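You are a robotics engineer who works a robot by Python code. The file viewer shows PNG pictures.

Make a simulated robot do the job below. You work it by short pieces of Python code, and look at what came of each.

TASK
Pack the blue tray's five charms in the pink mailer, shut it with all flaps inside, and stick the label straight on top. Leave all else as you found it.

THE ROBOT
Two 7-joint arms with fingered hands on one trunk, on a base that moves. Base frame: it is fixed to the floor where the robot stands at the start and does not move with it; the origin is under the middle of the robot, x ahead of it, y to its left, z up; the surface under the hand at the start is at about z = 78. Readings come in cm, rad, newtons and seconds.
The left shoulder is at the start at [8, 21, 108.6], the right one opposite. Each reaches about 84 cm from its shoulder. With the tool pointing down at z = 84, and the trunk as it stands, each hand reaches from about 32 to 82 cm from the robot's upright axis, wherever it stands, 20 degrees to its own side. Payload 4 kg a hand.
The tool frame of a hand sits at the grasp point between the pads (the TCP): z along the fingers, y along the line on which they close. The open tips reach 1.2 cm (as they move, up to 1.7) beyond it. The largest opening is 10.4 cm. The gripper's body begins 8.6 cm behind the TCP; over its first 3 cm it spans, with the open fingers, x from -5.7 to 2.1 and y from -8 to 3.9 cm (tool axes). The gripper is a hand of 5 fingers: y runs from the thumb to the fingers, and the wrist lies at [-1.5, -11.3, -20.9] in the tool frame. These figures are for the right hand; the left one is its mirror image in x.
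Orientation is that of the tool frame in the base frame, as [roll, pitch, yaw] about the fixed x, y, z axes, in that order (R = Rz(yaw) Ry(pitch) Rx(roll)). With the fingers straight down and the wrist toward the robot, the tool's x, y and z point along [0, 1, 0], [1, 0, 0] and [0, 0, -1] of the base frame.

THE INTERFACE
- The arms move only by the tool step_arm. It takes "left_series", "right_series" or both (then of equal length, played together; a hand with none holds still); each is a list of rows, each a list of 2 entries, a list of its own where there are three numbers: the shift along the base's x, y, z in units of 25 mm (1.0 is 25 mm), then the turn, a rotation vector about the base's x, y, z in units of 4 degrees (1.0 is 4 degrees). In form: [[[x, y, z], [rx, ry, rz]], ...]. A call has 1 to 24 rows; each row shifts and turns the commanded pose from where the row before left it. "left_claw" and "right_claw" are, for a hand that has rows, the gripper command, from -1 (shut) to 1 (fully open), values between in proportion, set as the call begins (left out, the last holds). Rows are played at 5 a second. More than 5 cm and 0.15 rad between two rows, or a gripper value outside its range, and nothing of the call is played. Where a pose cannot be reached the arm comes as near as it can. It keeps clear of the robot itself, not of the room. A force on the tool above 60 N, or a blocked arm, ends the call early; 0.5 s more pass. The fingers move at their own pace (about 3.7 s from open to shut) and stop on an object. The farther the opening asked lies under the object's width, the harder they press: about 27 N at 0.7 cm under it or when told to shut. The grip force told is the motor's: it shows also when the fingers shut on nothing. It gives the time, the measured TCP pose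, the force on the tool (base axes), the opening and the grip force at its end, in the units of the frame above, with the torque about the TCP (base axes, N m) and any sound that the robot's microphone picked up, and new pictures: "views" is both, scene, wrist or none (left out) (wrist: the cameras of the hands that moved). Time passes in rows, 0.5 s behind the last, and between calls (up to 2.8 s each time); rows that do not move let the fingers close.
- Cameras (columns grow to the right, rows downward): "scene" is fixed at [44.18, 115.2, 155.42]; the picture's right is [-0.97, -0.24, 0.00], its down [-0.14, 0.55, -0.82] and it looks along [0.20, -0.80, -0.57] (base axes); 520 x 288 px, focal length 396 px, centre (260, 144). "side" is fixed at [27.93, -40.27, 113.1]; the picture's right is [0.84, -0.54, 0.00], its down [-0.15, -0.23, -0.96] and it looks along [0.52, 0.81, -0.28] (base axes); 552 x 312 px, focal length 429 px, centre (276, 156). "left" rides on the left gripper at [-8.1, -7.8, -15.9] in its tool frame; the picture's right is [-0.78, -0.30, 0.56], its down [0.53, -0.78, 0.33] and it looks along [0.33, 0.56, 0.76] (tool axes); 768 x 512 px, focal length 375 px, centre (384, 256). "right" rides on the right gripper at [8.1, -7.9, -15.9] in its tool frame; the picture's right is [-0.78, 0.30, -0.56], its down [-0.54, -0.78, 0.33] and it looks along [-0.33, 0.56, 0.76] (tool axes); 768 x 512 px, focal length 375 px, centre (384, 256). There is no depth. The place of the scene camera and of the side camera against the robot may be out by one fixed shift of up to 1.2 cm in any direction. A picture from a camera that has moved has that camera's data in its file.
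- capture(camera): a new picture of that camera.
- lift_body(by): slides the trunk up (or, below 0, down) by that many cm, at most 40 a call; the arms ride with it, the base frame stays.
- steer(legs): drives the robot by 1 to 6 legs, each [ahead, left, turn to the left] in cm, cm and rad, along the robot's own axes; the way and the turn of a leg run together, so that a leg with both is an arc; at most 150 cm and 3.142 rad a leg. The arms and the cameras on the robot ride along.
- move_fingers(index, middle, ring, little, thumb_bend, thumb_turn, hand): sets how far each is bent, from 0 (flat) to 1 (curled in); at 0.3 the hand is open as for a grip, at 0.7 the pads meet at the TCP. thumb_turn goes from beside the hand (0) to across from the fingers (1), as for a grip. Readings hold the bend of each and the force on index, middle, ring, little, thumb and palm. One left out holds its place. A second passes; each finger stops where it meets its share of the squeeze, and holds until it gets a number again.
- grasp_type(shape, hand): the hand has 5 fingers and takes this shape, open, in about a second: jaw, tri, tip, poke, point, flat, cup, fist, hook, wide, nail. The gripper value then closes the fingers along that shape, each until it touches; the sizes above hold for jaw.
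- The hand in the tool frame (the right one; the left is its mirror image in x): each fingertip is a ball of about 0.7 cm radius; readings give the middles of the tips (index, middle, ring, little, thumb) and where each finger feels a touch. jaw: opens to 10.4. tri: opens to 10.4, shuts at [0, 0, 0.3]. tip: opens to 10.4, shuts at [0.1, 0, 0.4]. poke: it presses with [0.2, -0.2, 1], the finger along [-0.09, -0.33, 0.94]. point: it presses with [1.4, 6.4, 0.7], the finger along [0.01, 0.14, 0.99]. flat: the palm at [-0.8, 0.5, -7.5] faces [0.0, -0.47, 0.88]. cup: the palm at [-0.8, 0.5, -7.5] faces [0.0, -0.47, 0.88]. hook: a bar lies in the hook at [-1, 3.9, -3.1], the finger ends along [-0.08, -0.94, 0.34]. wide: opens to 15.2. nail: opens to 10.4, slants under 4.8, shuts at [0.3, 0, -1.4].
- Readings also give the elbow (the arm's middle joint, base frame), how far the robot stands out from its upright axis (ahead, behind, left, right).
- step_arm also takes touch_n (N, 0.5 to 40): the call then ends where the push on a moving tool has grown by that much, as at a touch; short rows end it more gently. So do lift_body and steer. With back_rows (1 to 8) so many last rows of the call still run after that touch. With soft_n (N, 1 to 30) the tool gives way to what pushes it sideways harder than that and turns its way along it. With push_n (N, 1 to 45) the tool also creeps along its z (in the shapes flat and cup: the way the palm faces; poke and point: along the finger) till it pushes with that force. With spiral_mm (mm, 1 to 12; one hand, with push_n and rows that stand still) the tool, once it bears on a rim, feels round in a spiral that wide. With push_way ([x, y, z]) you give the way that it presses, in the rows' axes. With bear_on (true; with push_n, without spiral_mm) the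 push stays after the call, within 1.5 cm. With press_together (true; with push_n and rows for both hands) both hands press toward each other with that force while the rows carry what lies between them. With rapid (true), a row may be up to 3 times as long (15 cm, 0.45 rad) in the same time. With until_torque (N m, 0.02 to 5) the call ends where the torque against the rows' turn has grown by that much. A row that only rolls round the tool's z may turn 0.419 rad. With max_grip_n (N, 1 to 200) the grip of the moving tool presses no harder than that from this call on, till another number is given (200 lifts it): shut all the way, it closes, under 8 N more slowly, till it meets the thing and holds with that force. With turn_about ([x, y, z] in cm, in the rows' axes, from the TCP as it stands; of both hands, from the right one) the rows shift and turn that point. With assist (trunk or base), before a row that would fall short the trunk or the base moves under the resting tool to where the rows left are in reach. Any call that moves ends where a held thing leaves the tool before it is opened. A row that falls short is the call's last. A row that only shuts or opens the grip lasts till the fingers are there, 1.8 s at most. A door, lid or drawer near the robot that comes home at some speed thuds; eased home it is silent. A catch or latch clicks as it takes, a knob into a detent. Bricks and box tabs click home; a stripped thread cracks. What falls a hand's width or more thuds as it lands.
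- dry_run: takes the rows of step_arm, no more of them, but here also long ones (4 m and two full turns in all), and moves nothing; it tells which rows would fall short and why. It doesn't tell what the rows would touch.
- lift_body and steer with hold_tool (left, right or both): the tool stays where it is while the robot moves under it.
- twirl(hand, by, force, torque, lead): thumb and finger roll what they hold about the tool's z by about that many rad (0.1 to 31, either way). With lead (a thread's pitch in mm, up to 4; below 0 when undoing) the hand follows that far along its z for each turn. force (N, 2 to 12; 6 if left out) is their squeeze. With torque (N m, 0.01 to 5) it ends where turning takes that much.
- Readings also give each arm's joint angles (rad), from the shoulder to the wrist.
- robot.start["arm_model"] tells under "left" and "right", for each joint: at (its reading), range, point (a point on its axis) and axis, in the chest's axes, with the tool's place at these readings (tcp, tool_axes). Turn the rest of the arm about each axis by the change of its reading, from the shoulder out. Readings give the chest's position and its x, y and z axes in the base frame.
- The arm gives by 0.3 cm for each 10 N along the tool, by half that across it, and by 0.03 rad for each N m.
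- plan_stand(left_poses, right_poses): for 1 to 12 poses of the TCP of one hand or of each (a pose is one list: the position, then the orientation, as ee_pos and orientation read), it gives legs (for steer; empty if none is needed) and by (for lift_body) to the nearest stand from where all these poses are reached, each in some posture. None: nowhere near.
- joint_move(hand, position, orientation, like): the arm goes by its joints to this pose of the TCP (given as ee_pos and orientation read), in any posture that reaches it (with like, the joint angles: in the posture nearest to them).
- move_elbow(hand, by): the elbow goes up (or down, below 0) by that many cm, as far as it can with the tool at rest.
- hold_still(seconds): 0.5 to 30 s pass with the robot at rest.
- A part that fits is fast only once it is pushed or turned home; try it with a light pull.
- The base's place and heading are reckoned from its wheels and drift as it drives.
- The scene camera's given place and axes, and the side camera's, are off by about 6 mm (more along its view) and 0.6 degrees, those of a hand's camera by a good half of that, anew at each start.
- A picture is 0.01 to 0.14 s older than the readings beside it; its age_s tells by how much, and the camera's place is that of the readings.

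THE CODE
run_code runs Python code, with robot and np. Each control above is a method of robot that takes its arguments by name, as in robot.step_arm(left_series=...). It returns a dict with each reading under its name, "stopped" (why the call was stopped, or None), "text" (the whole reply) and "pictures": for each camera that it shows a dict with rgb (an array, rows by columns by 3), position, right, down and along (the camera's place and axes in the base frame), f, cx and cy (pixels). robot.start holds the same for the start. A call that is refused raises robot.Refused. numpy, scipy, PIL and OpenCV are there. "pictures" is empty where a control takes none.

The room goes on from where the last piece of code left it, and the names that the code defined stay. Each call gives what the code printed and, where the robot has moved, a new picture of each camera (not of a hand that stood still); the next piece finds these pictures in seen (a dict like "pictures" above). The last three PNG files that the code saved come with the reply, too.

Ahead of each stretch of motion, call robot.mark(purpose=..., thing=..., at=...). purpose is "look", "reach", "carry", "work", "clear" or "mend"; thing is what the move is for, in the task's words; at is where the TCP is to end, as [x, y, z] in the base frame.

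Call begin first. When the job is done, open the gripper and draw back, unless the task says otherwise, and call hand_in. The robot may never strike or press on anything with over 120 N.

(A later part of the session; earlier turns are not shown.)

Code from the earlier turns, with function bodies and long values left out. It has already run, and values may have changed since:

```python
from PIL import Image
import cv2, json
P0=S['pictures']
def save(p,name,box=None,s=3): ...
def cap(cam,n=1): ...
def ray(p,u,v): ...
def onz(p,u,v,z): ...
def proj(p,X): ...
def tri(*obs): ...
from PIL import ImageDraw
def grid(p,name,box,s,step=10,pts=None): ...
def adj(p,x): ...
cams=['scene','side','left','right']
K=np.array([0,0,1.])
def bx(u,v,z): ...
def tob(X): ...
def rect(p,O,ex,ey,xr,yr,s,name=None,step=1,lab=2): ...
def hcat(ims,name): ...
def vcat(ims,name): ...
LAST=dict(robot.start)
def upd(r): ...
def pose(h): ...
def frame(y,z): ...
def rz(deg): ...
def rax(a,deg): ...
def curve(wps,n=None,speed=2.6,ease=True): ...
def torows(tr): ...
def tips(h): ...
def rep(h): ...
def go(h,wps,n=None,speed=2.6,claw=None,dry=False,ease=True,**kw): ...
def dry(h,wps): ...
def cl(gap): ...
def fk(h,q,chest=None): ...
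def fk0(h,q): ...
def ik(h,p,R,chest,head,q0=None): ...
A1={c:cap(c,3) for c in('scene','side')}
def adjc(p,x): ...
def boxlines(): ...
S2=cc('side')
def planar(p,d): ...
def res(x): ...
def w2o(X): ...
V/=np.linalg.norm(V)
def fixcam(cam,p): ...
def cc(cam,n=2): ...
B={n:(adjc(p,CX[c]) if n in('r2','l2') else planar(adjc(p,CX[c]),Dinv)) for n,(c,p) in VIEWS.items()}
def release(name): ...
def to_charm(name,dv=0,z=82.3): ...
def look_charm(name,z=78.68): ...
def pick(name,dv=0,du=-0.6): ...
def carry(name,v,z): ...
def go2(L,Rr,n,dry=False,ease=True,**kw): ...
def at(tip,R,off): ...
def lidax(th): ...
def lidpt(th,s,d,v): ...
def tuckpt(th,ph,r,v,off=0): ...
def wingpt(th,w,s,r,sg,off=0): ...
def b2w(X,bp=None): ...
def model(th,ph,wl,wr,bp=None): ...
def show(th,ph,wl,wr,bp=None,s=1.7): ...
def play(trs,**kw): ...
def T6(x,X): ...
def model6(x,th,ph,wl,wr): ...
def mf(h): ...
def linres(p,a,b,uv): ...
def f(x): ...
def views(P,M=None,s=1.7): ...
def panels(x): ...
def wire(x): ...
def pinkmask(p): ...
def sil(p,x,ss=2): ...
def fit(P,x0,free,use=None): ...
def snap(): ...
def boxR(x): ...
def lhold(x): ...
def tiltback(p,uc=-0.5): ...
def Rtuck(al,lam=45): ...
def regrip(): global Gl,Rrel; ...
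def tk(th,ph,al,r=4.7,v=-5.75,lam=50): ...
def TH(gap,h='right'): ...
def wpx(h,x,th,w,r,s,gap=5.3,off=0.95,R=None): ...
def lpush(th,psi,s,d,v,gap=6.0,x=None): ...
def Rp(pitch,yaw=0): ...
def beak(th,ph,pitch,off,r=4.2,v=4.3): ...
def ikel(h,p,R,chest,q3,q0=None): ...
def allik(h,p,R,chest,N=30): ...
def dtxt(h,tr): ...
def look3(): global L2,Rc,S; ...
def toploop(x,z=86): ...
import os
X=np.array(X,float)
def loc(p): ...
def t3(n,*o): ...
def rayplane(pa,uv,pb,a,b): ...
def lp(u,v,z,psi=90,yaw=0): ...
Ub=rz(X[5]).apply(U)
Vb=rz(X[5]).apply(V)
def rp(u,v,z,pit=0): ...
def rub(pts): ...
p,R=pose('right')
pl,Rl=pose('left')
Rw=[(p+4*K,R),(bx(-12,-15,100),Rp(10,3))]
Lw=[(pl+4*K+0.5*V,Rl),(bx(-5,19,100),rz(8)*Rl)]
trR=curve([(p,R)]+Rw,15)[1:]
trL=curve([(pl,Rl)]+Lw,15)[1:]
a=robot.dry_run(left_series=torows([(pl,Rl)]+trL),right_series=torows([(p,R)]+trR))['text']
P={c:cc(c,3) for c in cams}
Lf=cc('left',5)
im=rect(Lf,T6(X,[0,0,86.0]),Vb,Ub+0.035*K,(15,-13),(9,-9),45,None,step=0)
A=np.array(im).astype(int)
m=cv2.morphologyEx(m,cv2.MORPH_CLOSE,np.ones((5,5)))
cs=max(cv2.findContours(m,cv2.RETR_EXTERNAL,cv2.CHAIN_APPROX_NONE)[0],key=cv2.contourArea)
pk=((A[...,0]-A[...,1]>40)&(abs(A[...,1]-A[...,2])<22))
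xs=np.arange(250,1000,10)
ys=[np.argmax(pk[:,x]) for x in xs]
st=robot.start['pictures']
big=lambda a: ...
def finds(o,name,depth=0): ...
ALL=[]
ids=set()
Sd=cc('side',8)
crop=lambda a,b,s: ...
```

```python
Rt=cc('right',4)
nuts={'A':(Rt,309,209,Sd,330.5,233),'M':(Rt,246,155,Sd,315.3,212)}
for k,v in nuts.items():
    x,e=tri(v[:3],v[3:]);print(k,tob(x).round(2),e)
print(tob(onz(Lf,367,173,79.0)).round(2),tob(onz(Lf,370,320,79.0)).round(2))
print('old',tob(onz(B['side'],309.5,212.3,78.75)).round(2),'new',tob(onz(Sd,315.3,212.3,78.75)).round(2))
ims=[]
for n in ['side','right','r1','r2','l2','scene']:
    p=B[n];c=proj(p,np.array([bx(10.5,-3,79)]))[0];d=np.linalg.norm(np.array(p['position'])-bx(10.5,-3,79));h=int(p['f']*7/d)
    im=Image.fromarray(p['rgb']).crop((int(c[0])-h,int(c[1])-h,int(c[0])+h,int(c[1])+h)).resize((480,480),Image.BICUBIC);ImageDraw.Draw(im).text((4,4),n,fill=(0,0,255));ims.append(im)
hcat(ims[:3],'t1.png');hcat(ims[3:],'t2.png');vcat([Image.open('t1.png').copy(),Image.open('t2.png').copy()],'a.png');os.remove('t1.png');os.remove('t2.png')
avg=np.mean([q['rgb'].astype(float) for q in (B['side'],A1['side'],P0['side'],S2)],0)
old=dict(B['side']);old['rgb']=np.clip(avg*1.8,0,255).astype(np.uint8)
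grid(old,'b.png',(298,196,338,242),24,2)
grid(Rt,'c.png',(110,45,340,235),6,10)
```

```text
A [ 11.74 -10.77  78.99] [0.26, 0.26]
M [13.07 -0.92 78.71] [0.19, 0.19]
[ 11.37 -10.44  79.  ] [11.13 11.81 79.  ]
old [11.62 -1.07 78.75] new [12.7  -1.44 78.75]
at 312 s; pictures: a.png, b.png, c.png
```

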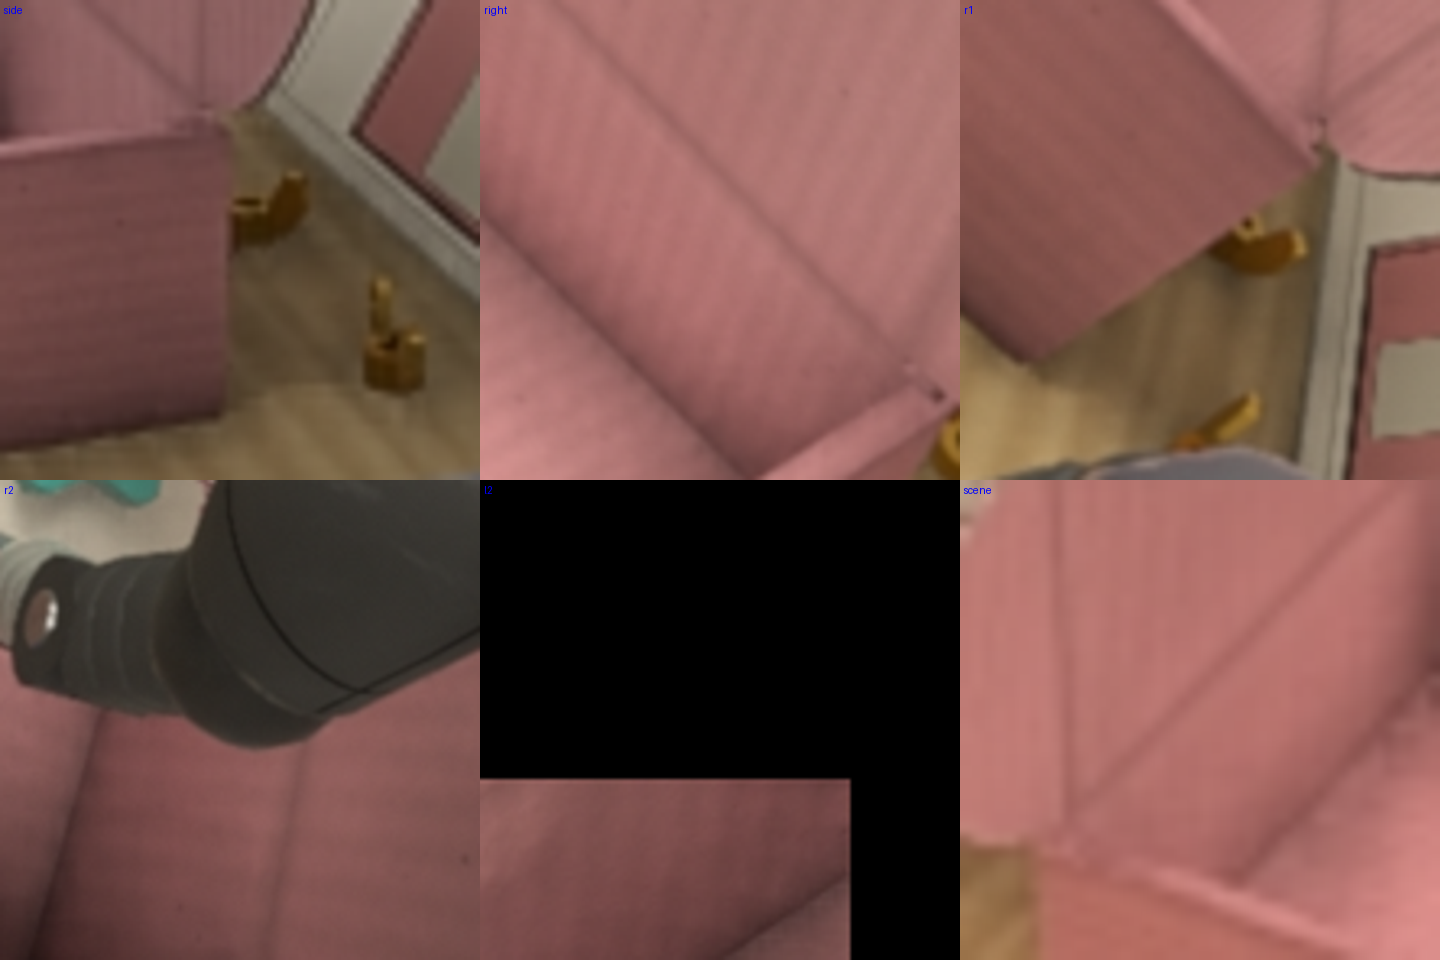

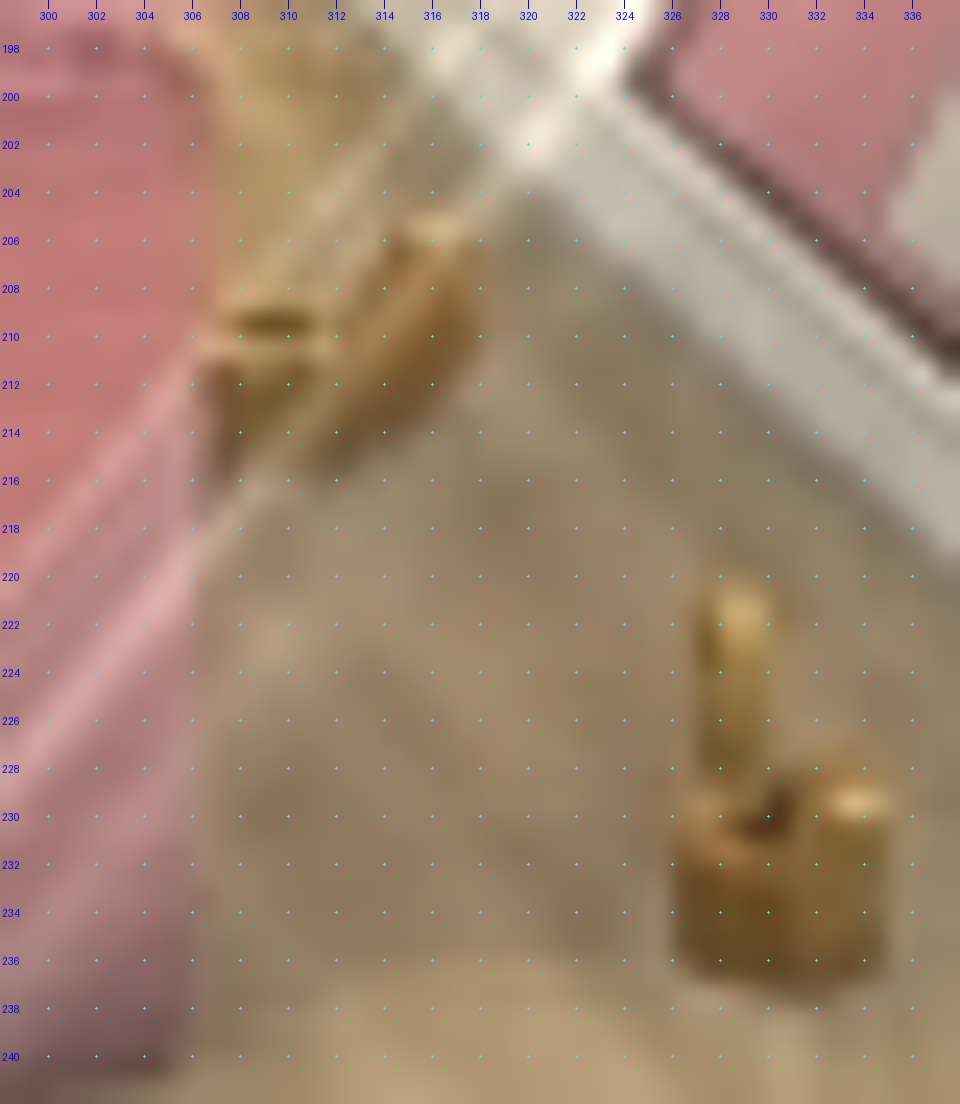

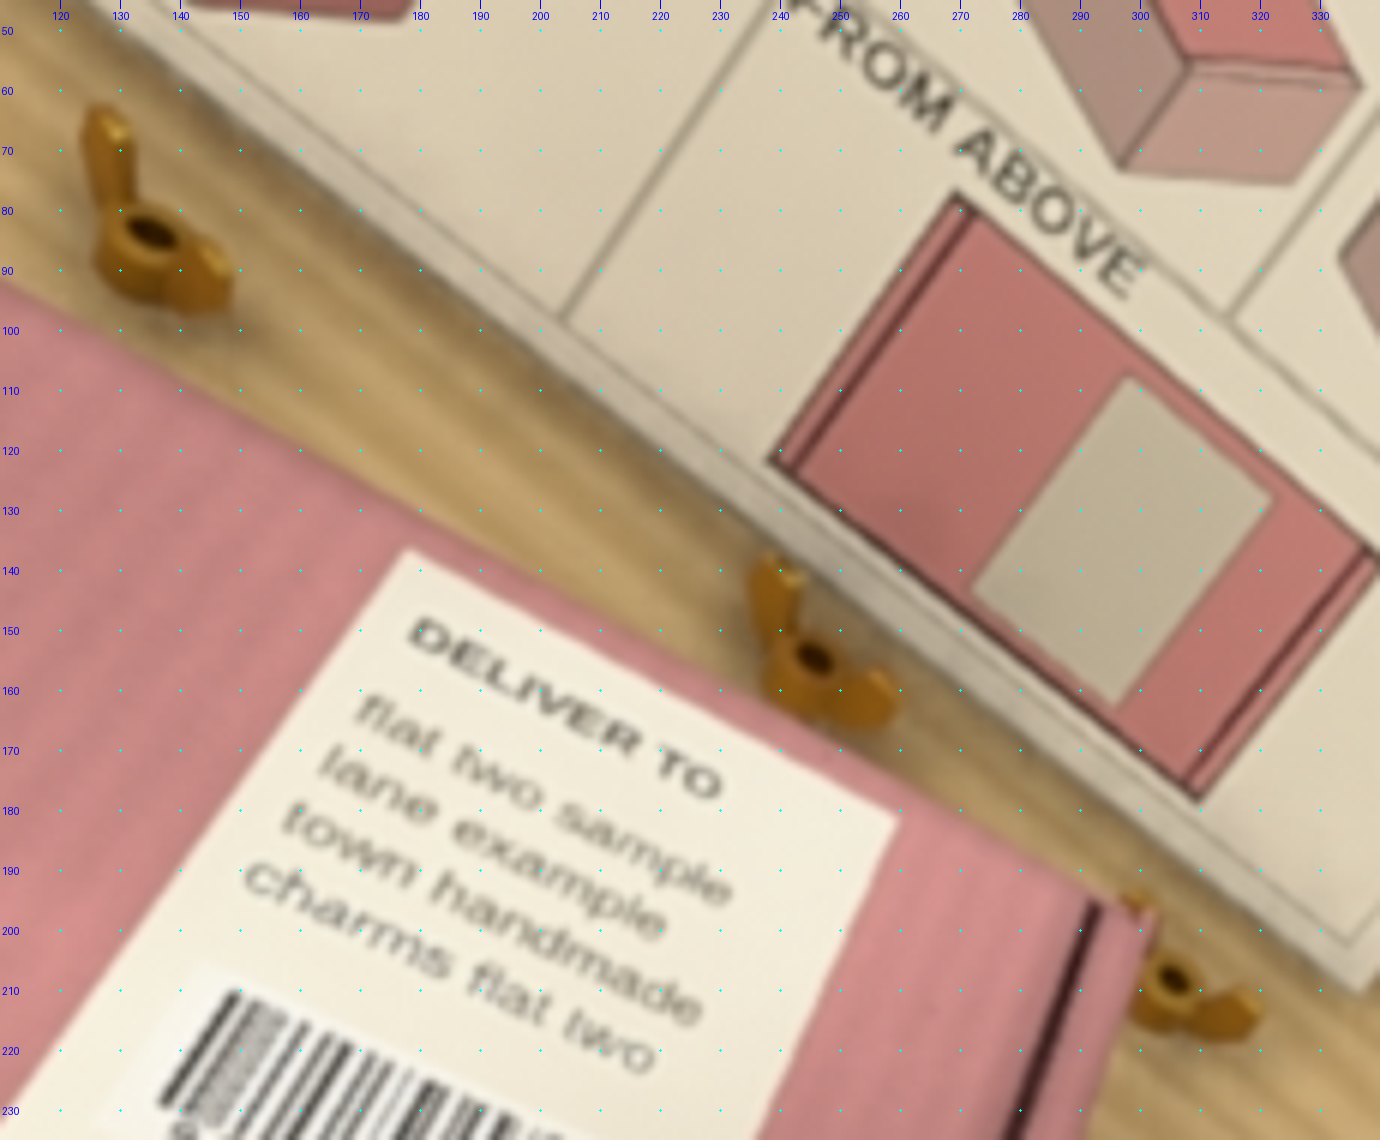

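```python
p=B['r1'];c=proj(p,np.array([bx(12,-1.5,79.3)]))[0].astype(int);print(c)
q=dict(p);q['rgb']=np.clip(p['rgb']*1.7,0,255).astype(np.uint8)
grid(q,'a.png',(int(c[0])-22,int(c[1])-20,int(c[0])+22,int(c[1])+20),22,2)
q=dict(B['side']);q['rgb']=np.clip(q['rgb']*1.8,0,255).astype(np.uint8);grid(q,'t1.png',(300,196,324,220),30,2)
q=dict(Sd);q['rgb']=np.clip(q['rgb']*1.3,0,255).astype(np.uint8);grid(q,'t2.png',(300,196,324,220),30,2)
hcat([Image.open('t1.png').copy(),Image.open('t2.png').copy()],'b.png');os.remove('t1.png');os.remove('t2.png')
for n,a,b in [('hole',(245.8,154.7),(315,209.7)),('far',(240.5,139.5),(314.7,201.8)),('near',(256.5,158.3),(316.8,207.7)),('Ahole',(305.5,208.3),(330.2,230.3)),('Afar',(300,194.5),(328.7,221)),('Anear',(317.7,210.8),(333.5,229))]:
    x,e=tri((Rt,*a),(Sd,*b));print(n,tob(x).round(2),e)
```

```text
[524 137]
hole [12.88 -0.93 79.11] [0.04, 0.04]
far [13.39  0.5  80.15] [0.01, 0.01]
near [12.64 -2.21 80.03] [0.01, 0.01]
Ahole [ 11.69 -10.35  79.12] [0.01, 0.01]
Afar [12.09 -8.77 80.15] [0.02, 0.02]
Anear [ 11.69 -11.69  80.02] [0.05, 0.05]
at 312 s; pictures: a.png, b.png
```

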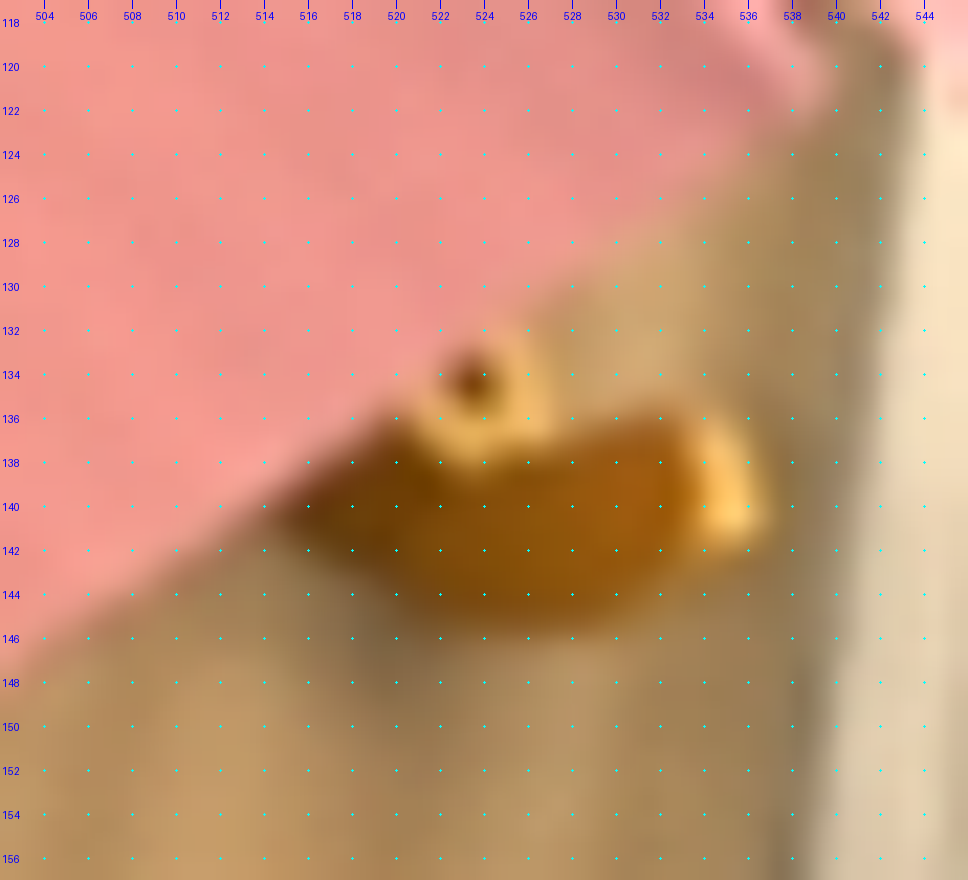

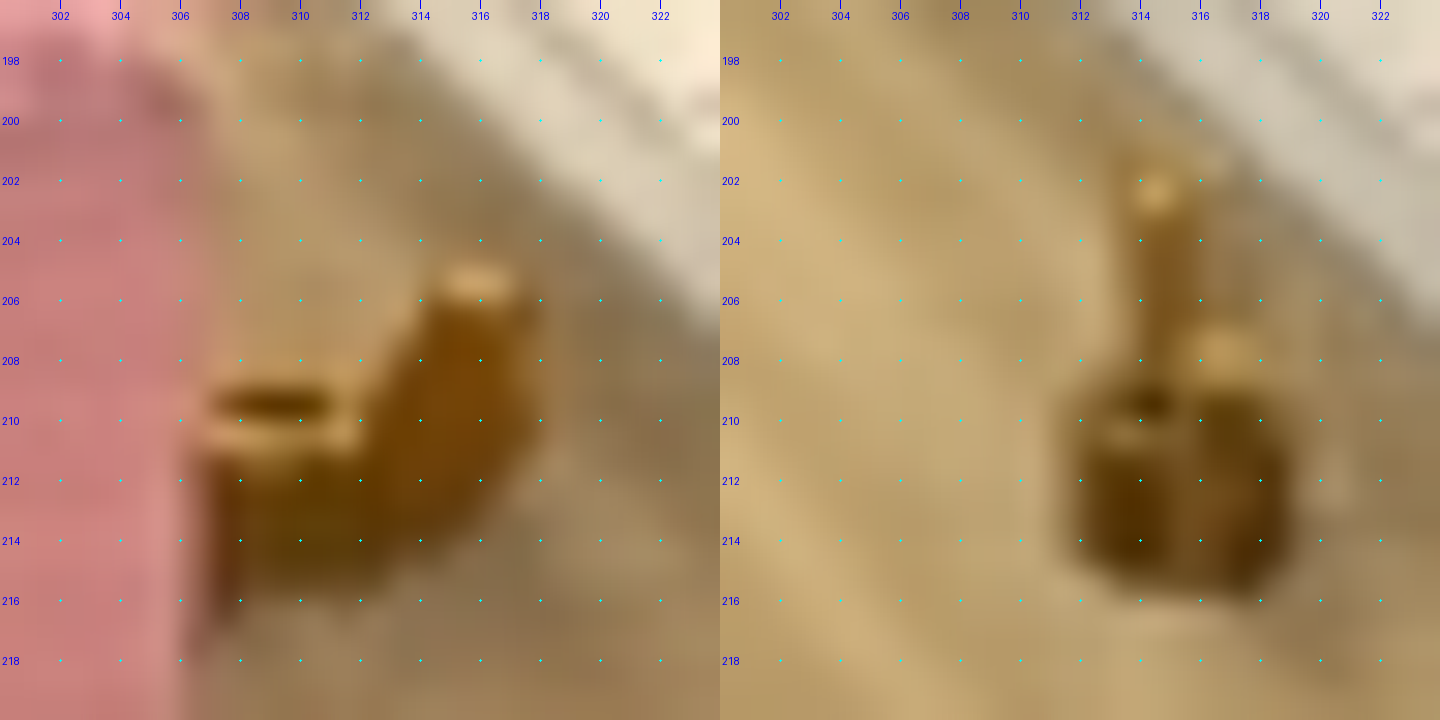

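```python
h,e=tri((B['r1'],523.5,134.3),(B['side'],309.2,209.5));w,e2=tri((B['r1'],535,139),(B['side'],316,205.4))
h=tob(h);w=tob(w);print(h,w,e,e2,np.degrees(np.arctan2(*(w-h)[[1,0]])),np.linalg.norm((w-h)[:2]))
for p,a,b in [(B['r1'],(523.5,134.3),(535,139)),(B['side'],(309.2,209.5),(316,205.4))]:
    d=tob(onz(p,*b,80.09))-tob(onz(p,*a,79.11));print(d,np.degrees(np.arctan2(d[1],d[0])))
print('now',np.degrees(np.arctan2(0.5+2.21,13.39-12.64)))
fs=sorted(os.listdir('pics'));print(len(fs),fs[:12],fs[-8:])
```

```text
[ 9.82769869 -5.06683921 81.23      ] [11.42461599 -4.49103094 81.54      ] [0.02, 0.02] [0.06, 0.06] 19.8280302862321 1.6975570682601633
[ 0.9863094  -0.82780691  0.98      ] -40.0066485361181
[ 1.15742527 -0.65144152  0.98      ] -29.372409925509295
now 74.53042523226715
1408 ['000_left.json', '000_left.png', '000_right.json', '000_right.png', '000_scene.json', '000_scene.png', '000_side.json', '000_side.png', '001_left.json', '001_left.png', '001_right.json', '001_right.png'] ['620_right.json', '620_right.png', '621_right.json', '621_right.png', '622_right.json', '622_right.png', '623_right.json', '623_right.png']
at 312 s; pictures: none, as the robot has not moved
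```

```python
import json
sf=[f for f in fs if f.endswith('_side.png')];print(len(sf));print(open('pics/'+sf[30].replace('.png','.json')).read()[:400])
keep=[];prev=None
for f in sf:
    a=np.array(Image.open('pics/'+f).convert('RGB'));g=cv2.GaussianBlur(a[170:250,270:350].astype(np.float32),(0,0),1);g/=g.mean()
    if prev is None or np.percentile(np.abs(g-prev),99.3)>0.13: keep.append((f,a));prev=g
print(len(keep),[k[0][:3] for k in keep])
W=6;T=Image.new('RGB',(W*260,((len(keep)+W-1)//W)*260))
for i,(f,a) in enumerate(keep):
    im=Image.fromarray(np.clip(a*1.4,0,255).astype(np.uint8)).crop((286,188,338,240)).resize((260,260),Image.BICUBIC);ImageDraw.Draw(im).text((3,3),f[:3],fill=(0,0,255));T.paste(im,(i%W*260,i//W*260))
T.save('a.png')
```

```text
181
{"position": [27.93, -40.27, 113.1], "right": [0.8405, -0.5418, 0.0], "down": [-0.15, -0.2327, -0.9609], "along": [0.5206, 0.8077, -0.2768], "f": 428.6, "cx": 276.0, "cy": 156.0, "age_s": 0.075}
65 ['000', '022', '033', '035', '037', '043', '053', '058', '062', '067', '071', '076', '080', '085', '090', '094', '098', '102', '112', '113', '118', '122', '126', '139', '141', '143', '146', '153', '156', '162', '169', '175', '183', '187', '193', '199', '206', '212', '219', '223', '230', '236', '241', '247', '255', '262', '269', '281', '292', '298', '398', '438', '457', '465', '474', '494', '509', '516', '530', '539', '549', '560', '568', '588', '597']
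at 312 s; pictures: none, as the robot has not moved
```

```python
sel=[k for k in keep if 139<=int(k[0][:3])<=398]
for j,nm in enumerate(['a.png','b.png']):
    part=sel[j*15:(j+1)*15];W=5;T=Image.new('RGB',(W*260,3*260))
    for i,(f,a) in enumerate(part):
        im=Image.fromarray(np.clip(a*1.4,0,255).astype(np.uint8)).crop((286,188,338,240)).resize((260,260),Image.BICUBIC);ImageDraw.Draw(im).text((3,3),f[:3],fill=(0,0,255));T.paste(im,(i%W*260,i//W*260))
    T.save(nm)
```

```text
at 312 s; pictures: a.png, b.png
```

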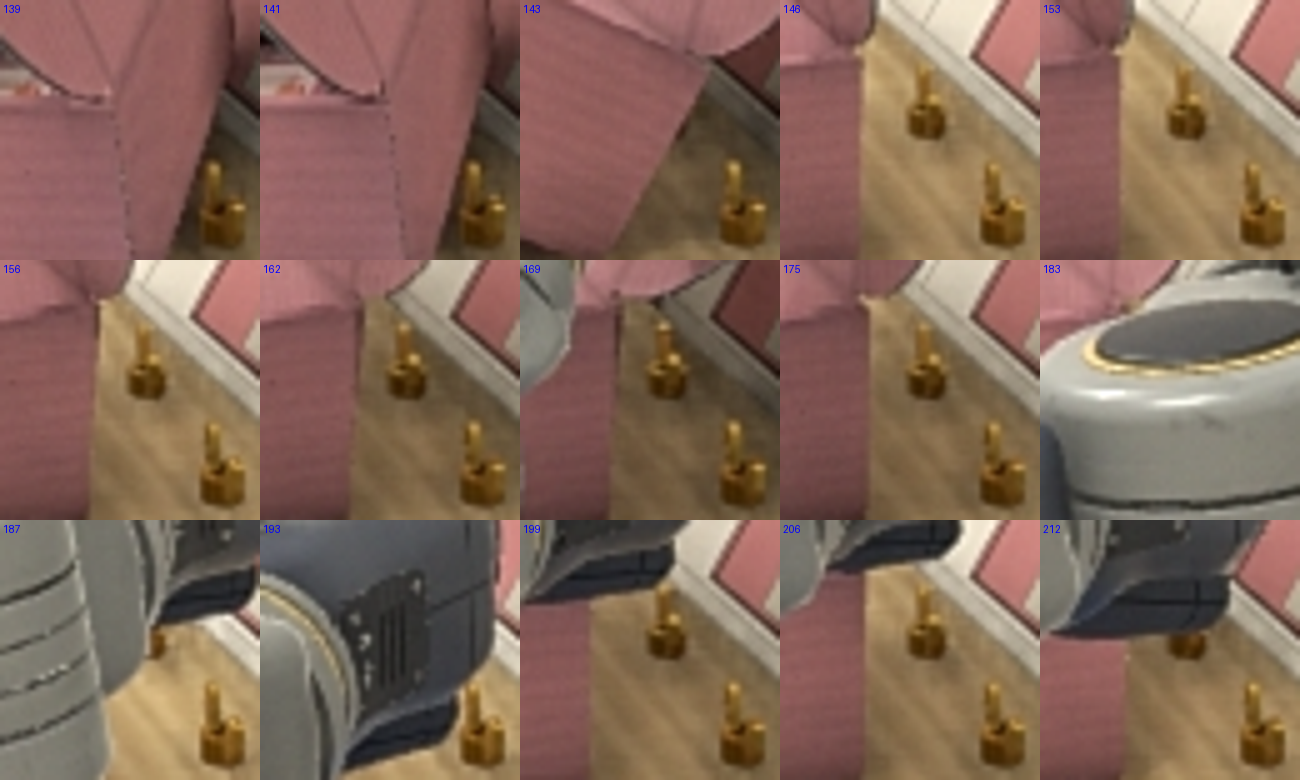

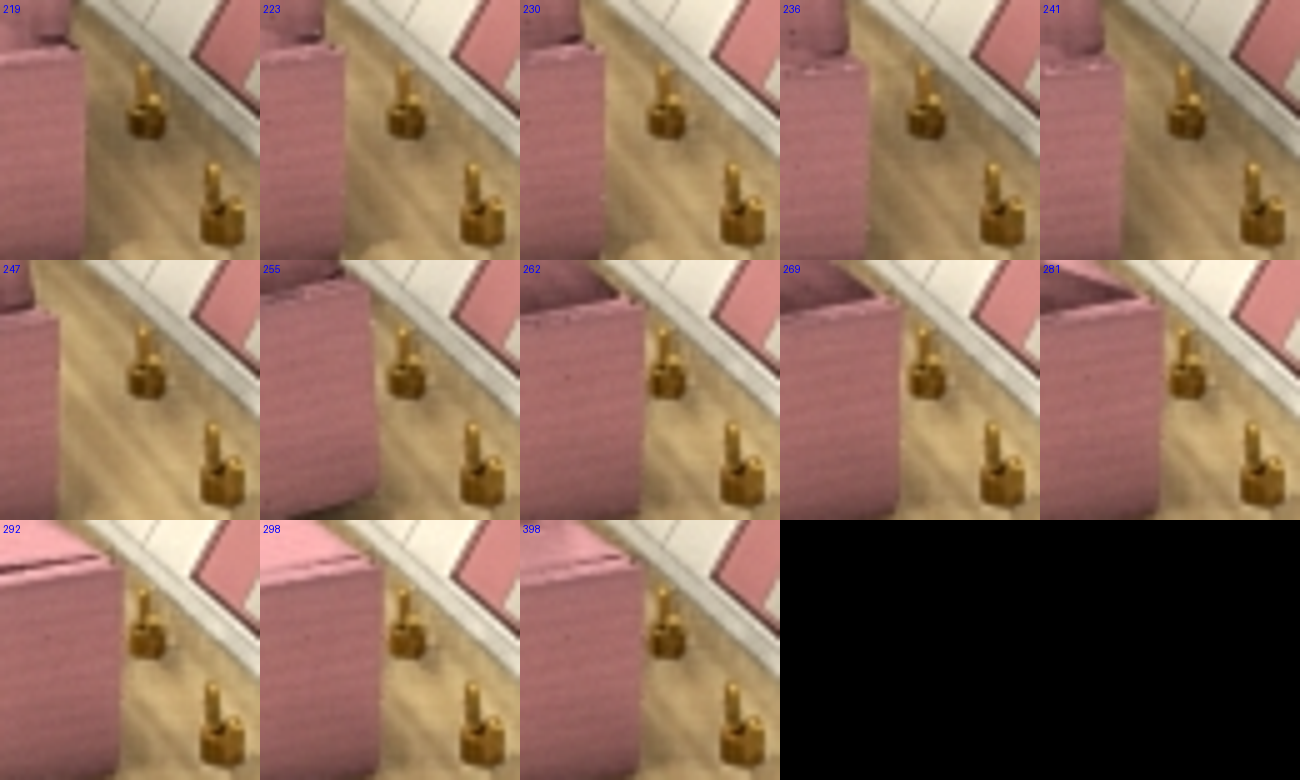

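```python
sel=[f for f in fs if f.endswith('.png') and 108<=int(f[:3])<=147];print(sel)
def sheet(files,box,sz,W,nm,g=1.3):
    T=Image.new('RGB',(W*sz[0],((len(files)+W-1)//W)*sz[1]))
    for i,f in enumerate(files):
        a=np.array(Image.open('pics/'+f).convert('RGB'))
        im=Image.fromarray(np.clip(a*g,0,255).astype(np.uint8)).crop(box).resize(sz,Image.BICUBIC);ImageDraw.Draw(im).text((3,3),f[:3],fill=(0,0,255));T.paste(im,(i%W*sz[0],i//W*sz[1]))
    T.save(nm)
sheet([f for f in sel if 'side' in f][:12],(200,140,350,270),(375,325),4,'a.png')
sheet([f for f in sel if 'scene' in f][:12],(190,110,310,214),(375,325),4,'b.png',1.1)
sheet([f for f in sel if 'left' in f][:9],(0,0,768,512),(480,320),3,'c.png',1.0)
```

```text
['108_left.png', '108_right.png', '108_scene.png', '108_side.png', '110_scene.png', '111_scene.png', '112_side.png', '113_side.png', '114_left.png', '115_left.png', '116_right.png', '117_right.png', '118_left.png', '118_right.png', '118_scene.png', '118_side.png', '120_left.png', '120_right.png', '120_scene.png', '120_side.png', '122_left.png', '122_right.png', '122_scene.png', '122_side.png', '125_scene.png', '126_side.png', '127_left.png', '128_right.png', '129_left.png', '129_right.png', '129_scene.png', '129_side.png', '132_scene.png', '133_side.png', '134_left.png', '135_right.png', '136_left.png', '136_right.png', '136_scene.png', '136_side.png', '139_left.png', '139_right.png', '139_scene.png', '139_side.png', '141_left.png', '141_right.png', '141_scene.png', '141_side.png', '143_left.png', '143_right.png', '143_scene.png', '143_side.png', '145_scene.png', '146_side.png', '147_left.png']
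at 312 s; pictures: a.png, b.png, c.png
```

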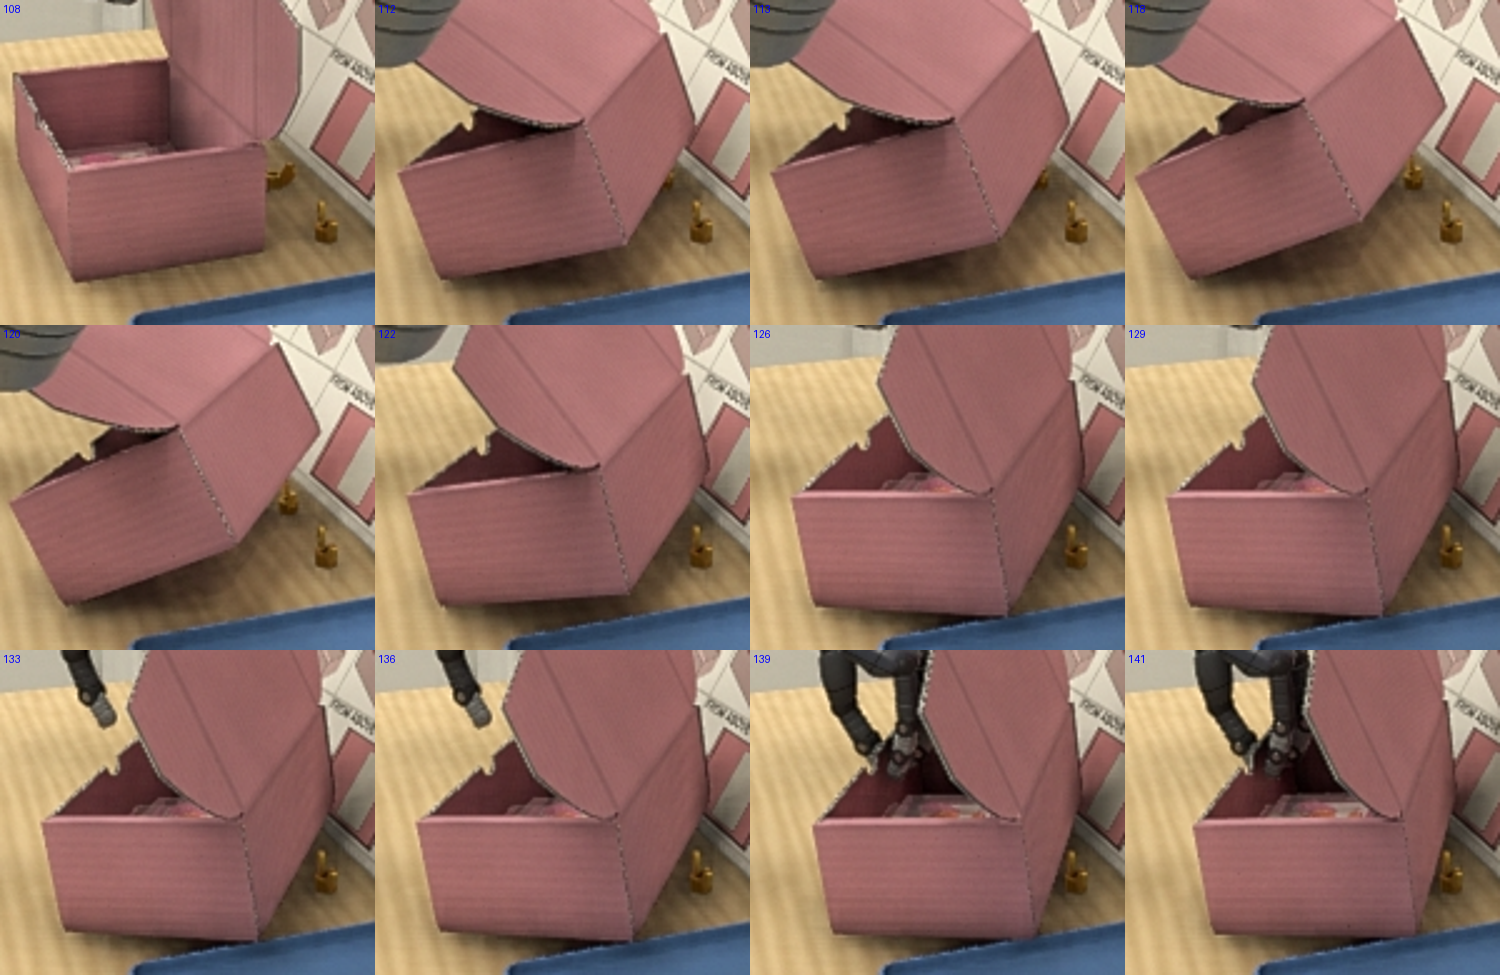

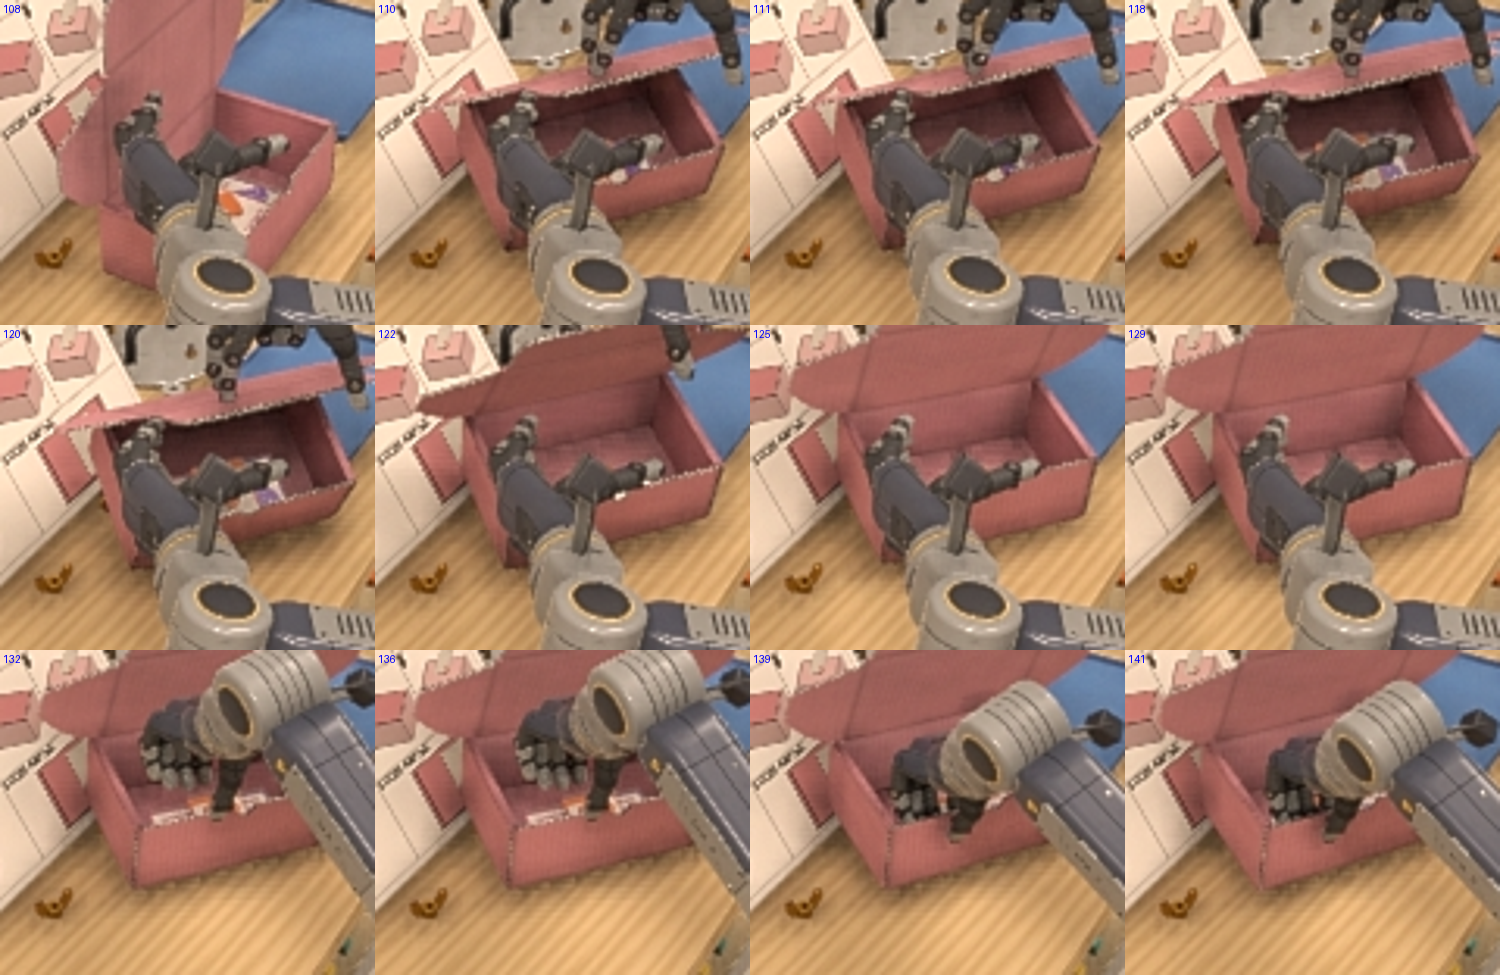

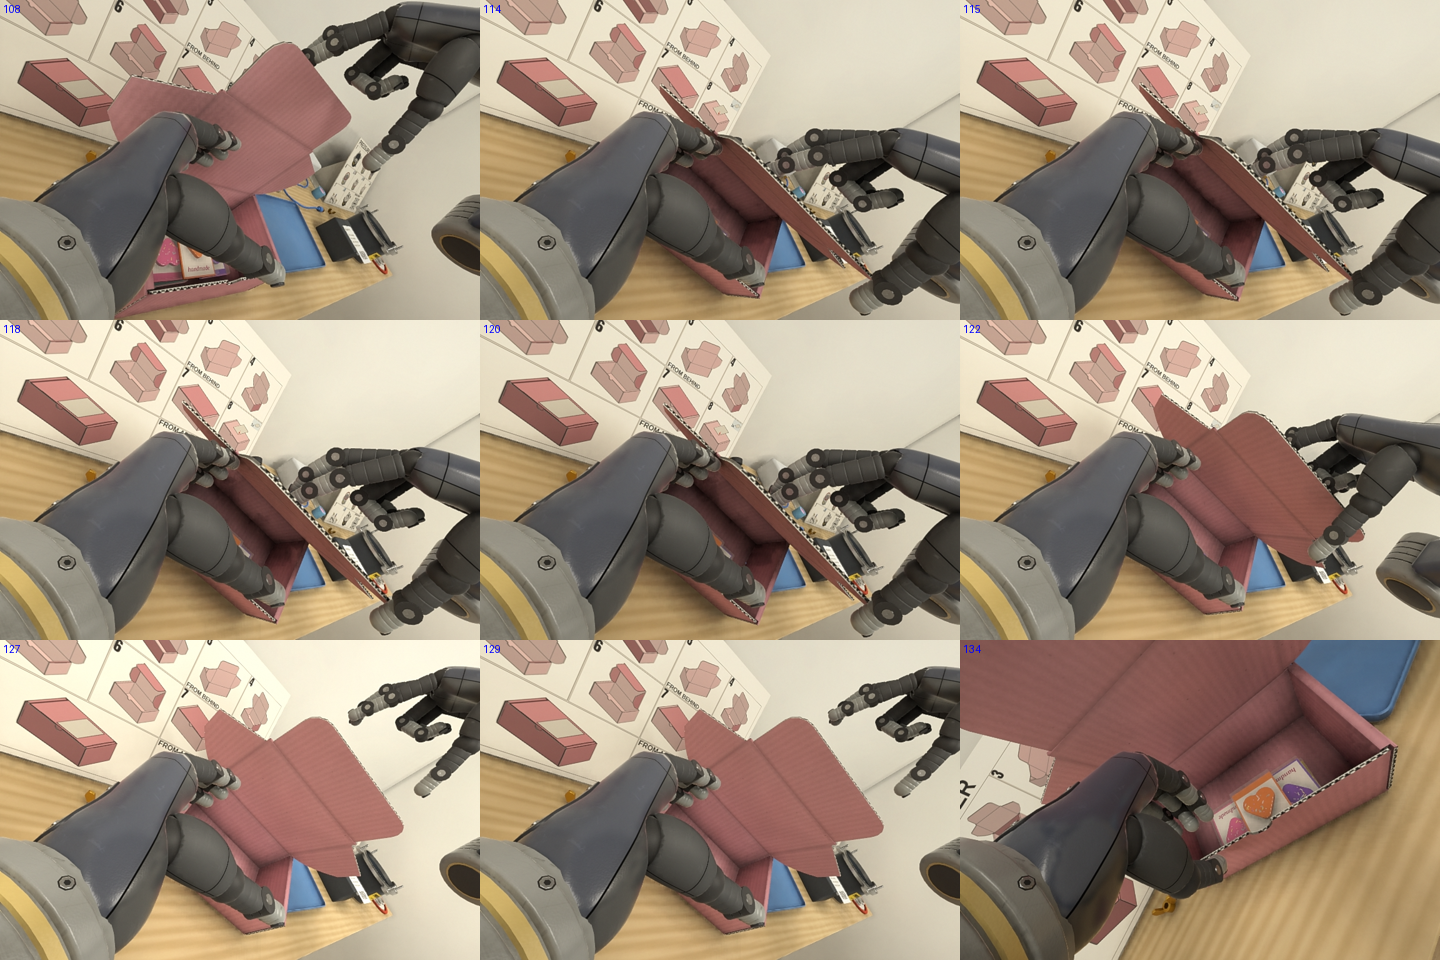

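```python
Sc=P['scene']
for n,o in [('BR',((Sd,361.5,238),(Rt,337,209))),('TR',((Sd,447,84),(Rt,491,22),(Sc,200,66))),('BL',((Sd,283,170),(Sc,159,222))),('TL',((Sd,337,66.5),(Sc,97.5,125)))]:
    x,e=tri(*o);print(n,tob(x).round(1),e)
hub=np.array([12.92,-0.9])
def ball(a,r=1.62,z=79.5,d=0): return bx(hub[0]+r*np.cos(np.radians(a))+0.2*d,hub[1]+r*np.sin(np.radians(a))+0.08*d,z)
offp=np.array([0.26,0.04,0.32])
for pit,yw in [(12,5),(12,15),(8,10)]:
    Rk=Rp(pit,yw)
    wp=[at(bx(3,-7,94),Rk,offp),at(bx(10.8,-2.2,87),Rk,offp),at(ball(-160,1.8,82),Rk,offp)]
    print(pit,yw,dtxt('right',curve([pose('right')]+wp,14)[1:]+[at(ball(-160),Rk,offp),at(ball(-110),Rk,offp),at(ball(-70),Rk,offp)]))
print(tob(np.array(toploop(X))).round(1))
```

```text
BR [ 15.9 -14.   78.6] [0.08, 0.08]
TR [ 30.1 -14.2 104.6] [0.16, 0.1, 0.15]
BL [16.3 27.7 78.3] [0.11, 0.11]
TL [ 30.8  27.7 104.6] [0.1, 0.1]
12 5 every row is in reach
12 15 every row is in reach
8 10 every row is in reach
[[  1.5  11.2  86. ]
 [  5.4 -10.2  86. ]
 [ -7.8 -12.7  86. ]
 [-11.7   8.7  86. ]
 [  1.5  11.2  86. ]]
at 315 s; pictures: scene, side
```

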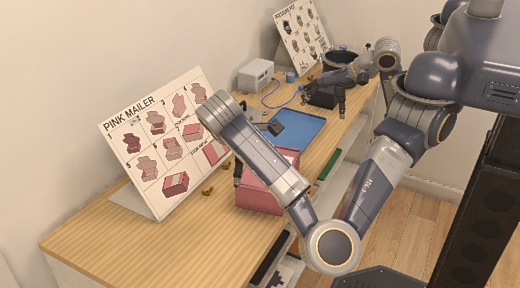

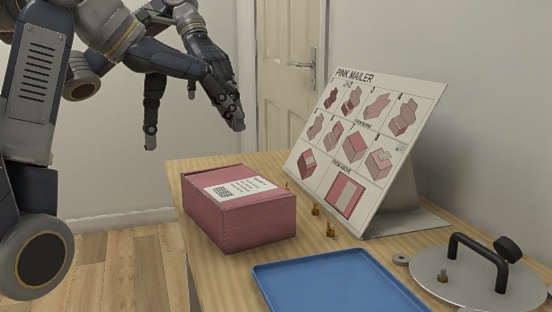

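```python
Rk=Rp(1,10)
wp=[at(bx(3,-7,94),Rp(5,7),offp),at(bx(10.6,-2.2,87.5),Rk,offp),at(ball(-158,1.8,82.3),Rk,offp)]
tr=curve([pose('right')]+wp,17)[1:]
a=dtxt('right',tr+[at(ball(-160),Rk,offp),at(ball(-110),Rk,offp),at(ball(-70),Rp(5,10),offp)]);print(a)
if a.startswith('every'):
    robot.mark(purpose='mend',thing='wing nut',at=list(wp[-1][0]))
    r=upd(robot.grasp_type(shape='poke',hand='right'));print(LAST['right_fingertips'])
    tr=curve([pose('right')]+wp,17)[1:]
    r=play({'right':tr});print(LAST['right_fingertips'])
    Rt=cc('right',2);Sd=cc('side',3)
    M=[[bx(12.88,-0.93,79.11)],[bx(13.39,.5,80.15)],[bx(12.64,-2.21,80.03)],[tips('right')[0]]]
    grid(Rt,'a.png',(200,130,560,450),3.3,20,pts=M);grid(Sd,'c.png',(220,100,380,260),7,20,pts=M)
```

```text
every row is in reach
[[0.21, 0.37, 0.51], [-0.9, -0.28, -4.18], [-2.49, -0.72, -5.19], [-3.72, -0.96, -5.49], [1.01, -0.01, -3.84]]
right t 322.8 stop None | uvz [11.11 -1.7  82.59] F(uvz) [-0.1  0.6 -0.5] gap 0.0 grip 0.2 ff [0.0, 0.0, 0.0, 0.1, 0.0, 0.1]
   tips [[11.22, -1.35, 82.33], [10.75, -2.65, 87.26], [10.73, -4.3, 88.06], [10.74, -5.51, 88.78], [10.63, -1.2, 86.65]] q [-0.65, 0.72, 0.12, 1.08, 2.83, 1.17, -2.76] elbow [35.22, 11.64, 94.71]
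    ["right joints allow a turn about the tool's z of: [1.222, 0.0]"]
[[0.33, 0.16, 0.26], [-0.86, -0.43, -4.68], [-2.48, -0.72, -5.49], [-3.68, -0.9, -6.22], [0.58, -0.31, -4.07]]
at 323 s; pictures: scene, right, side, a.png, c.png
```

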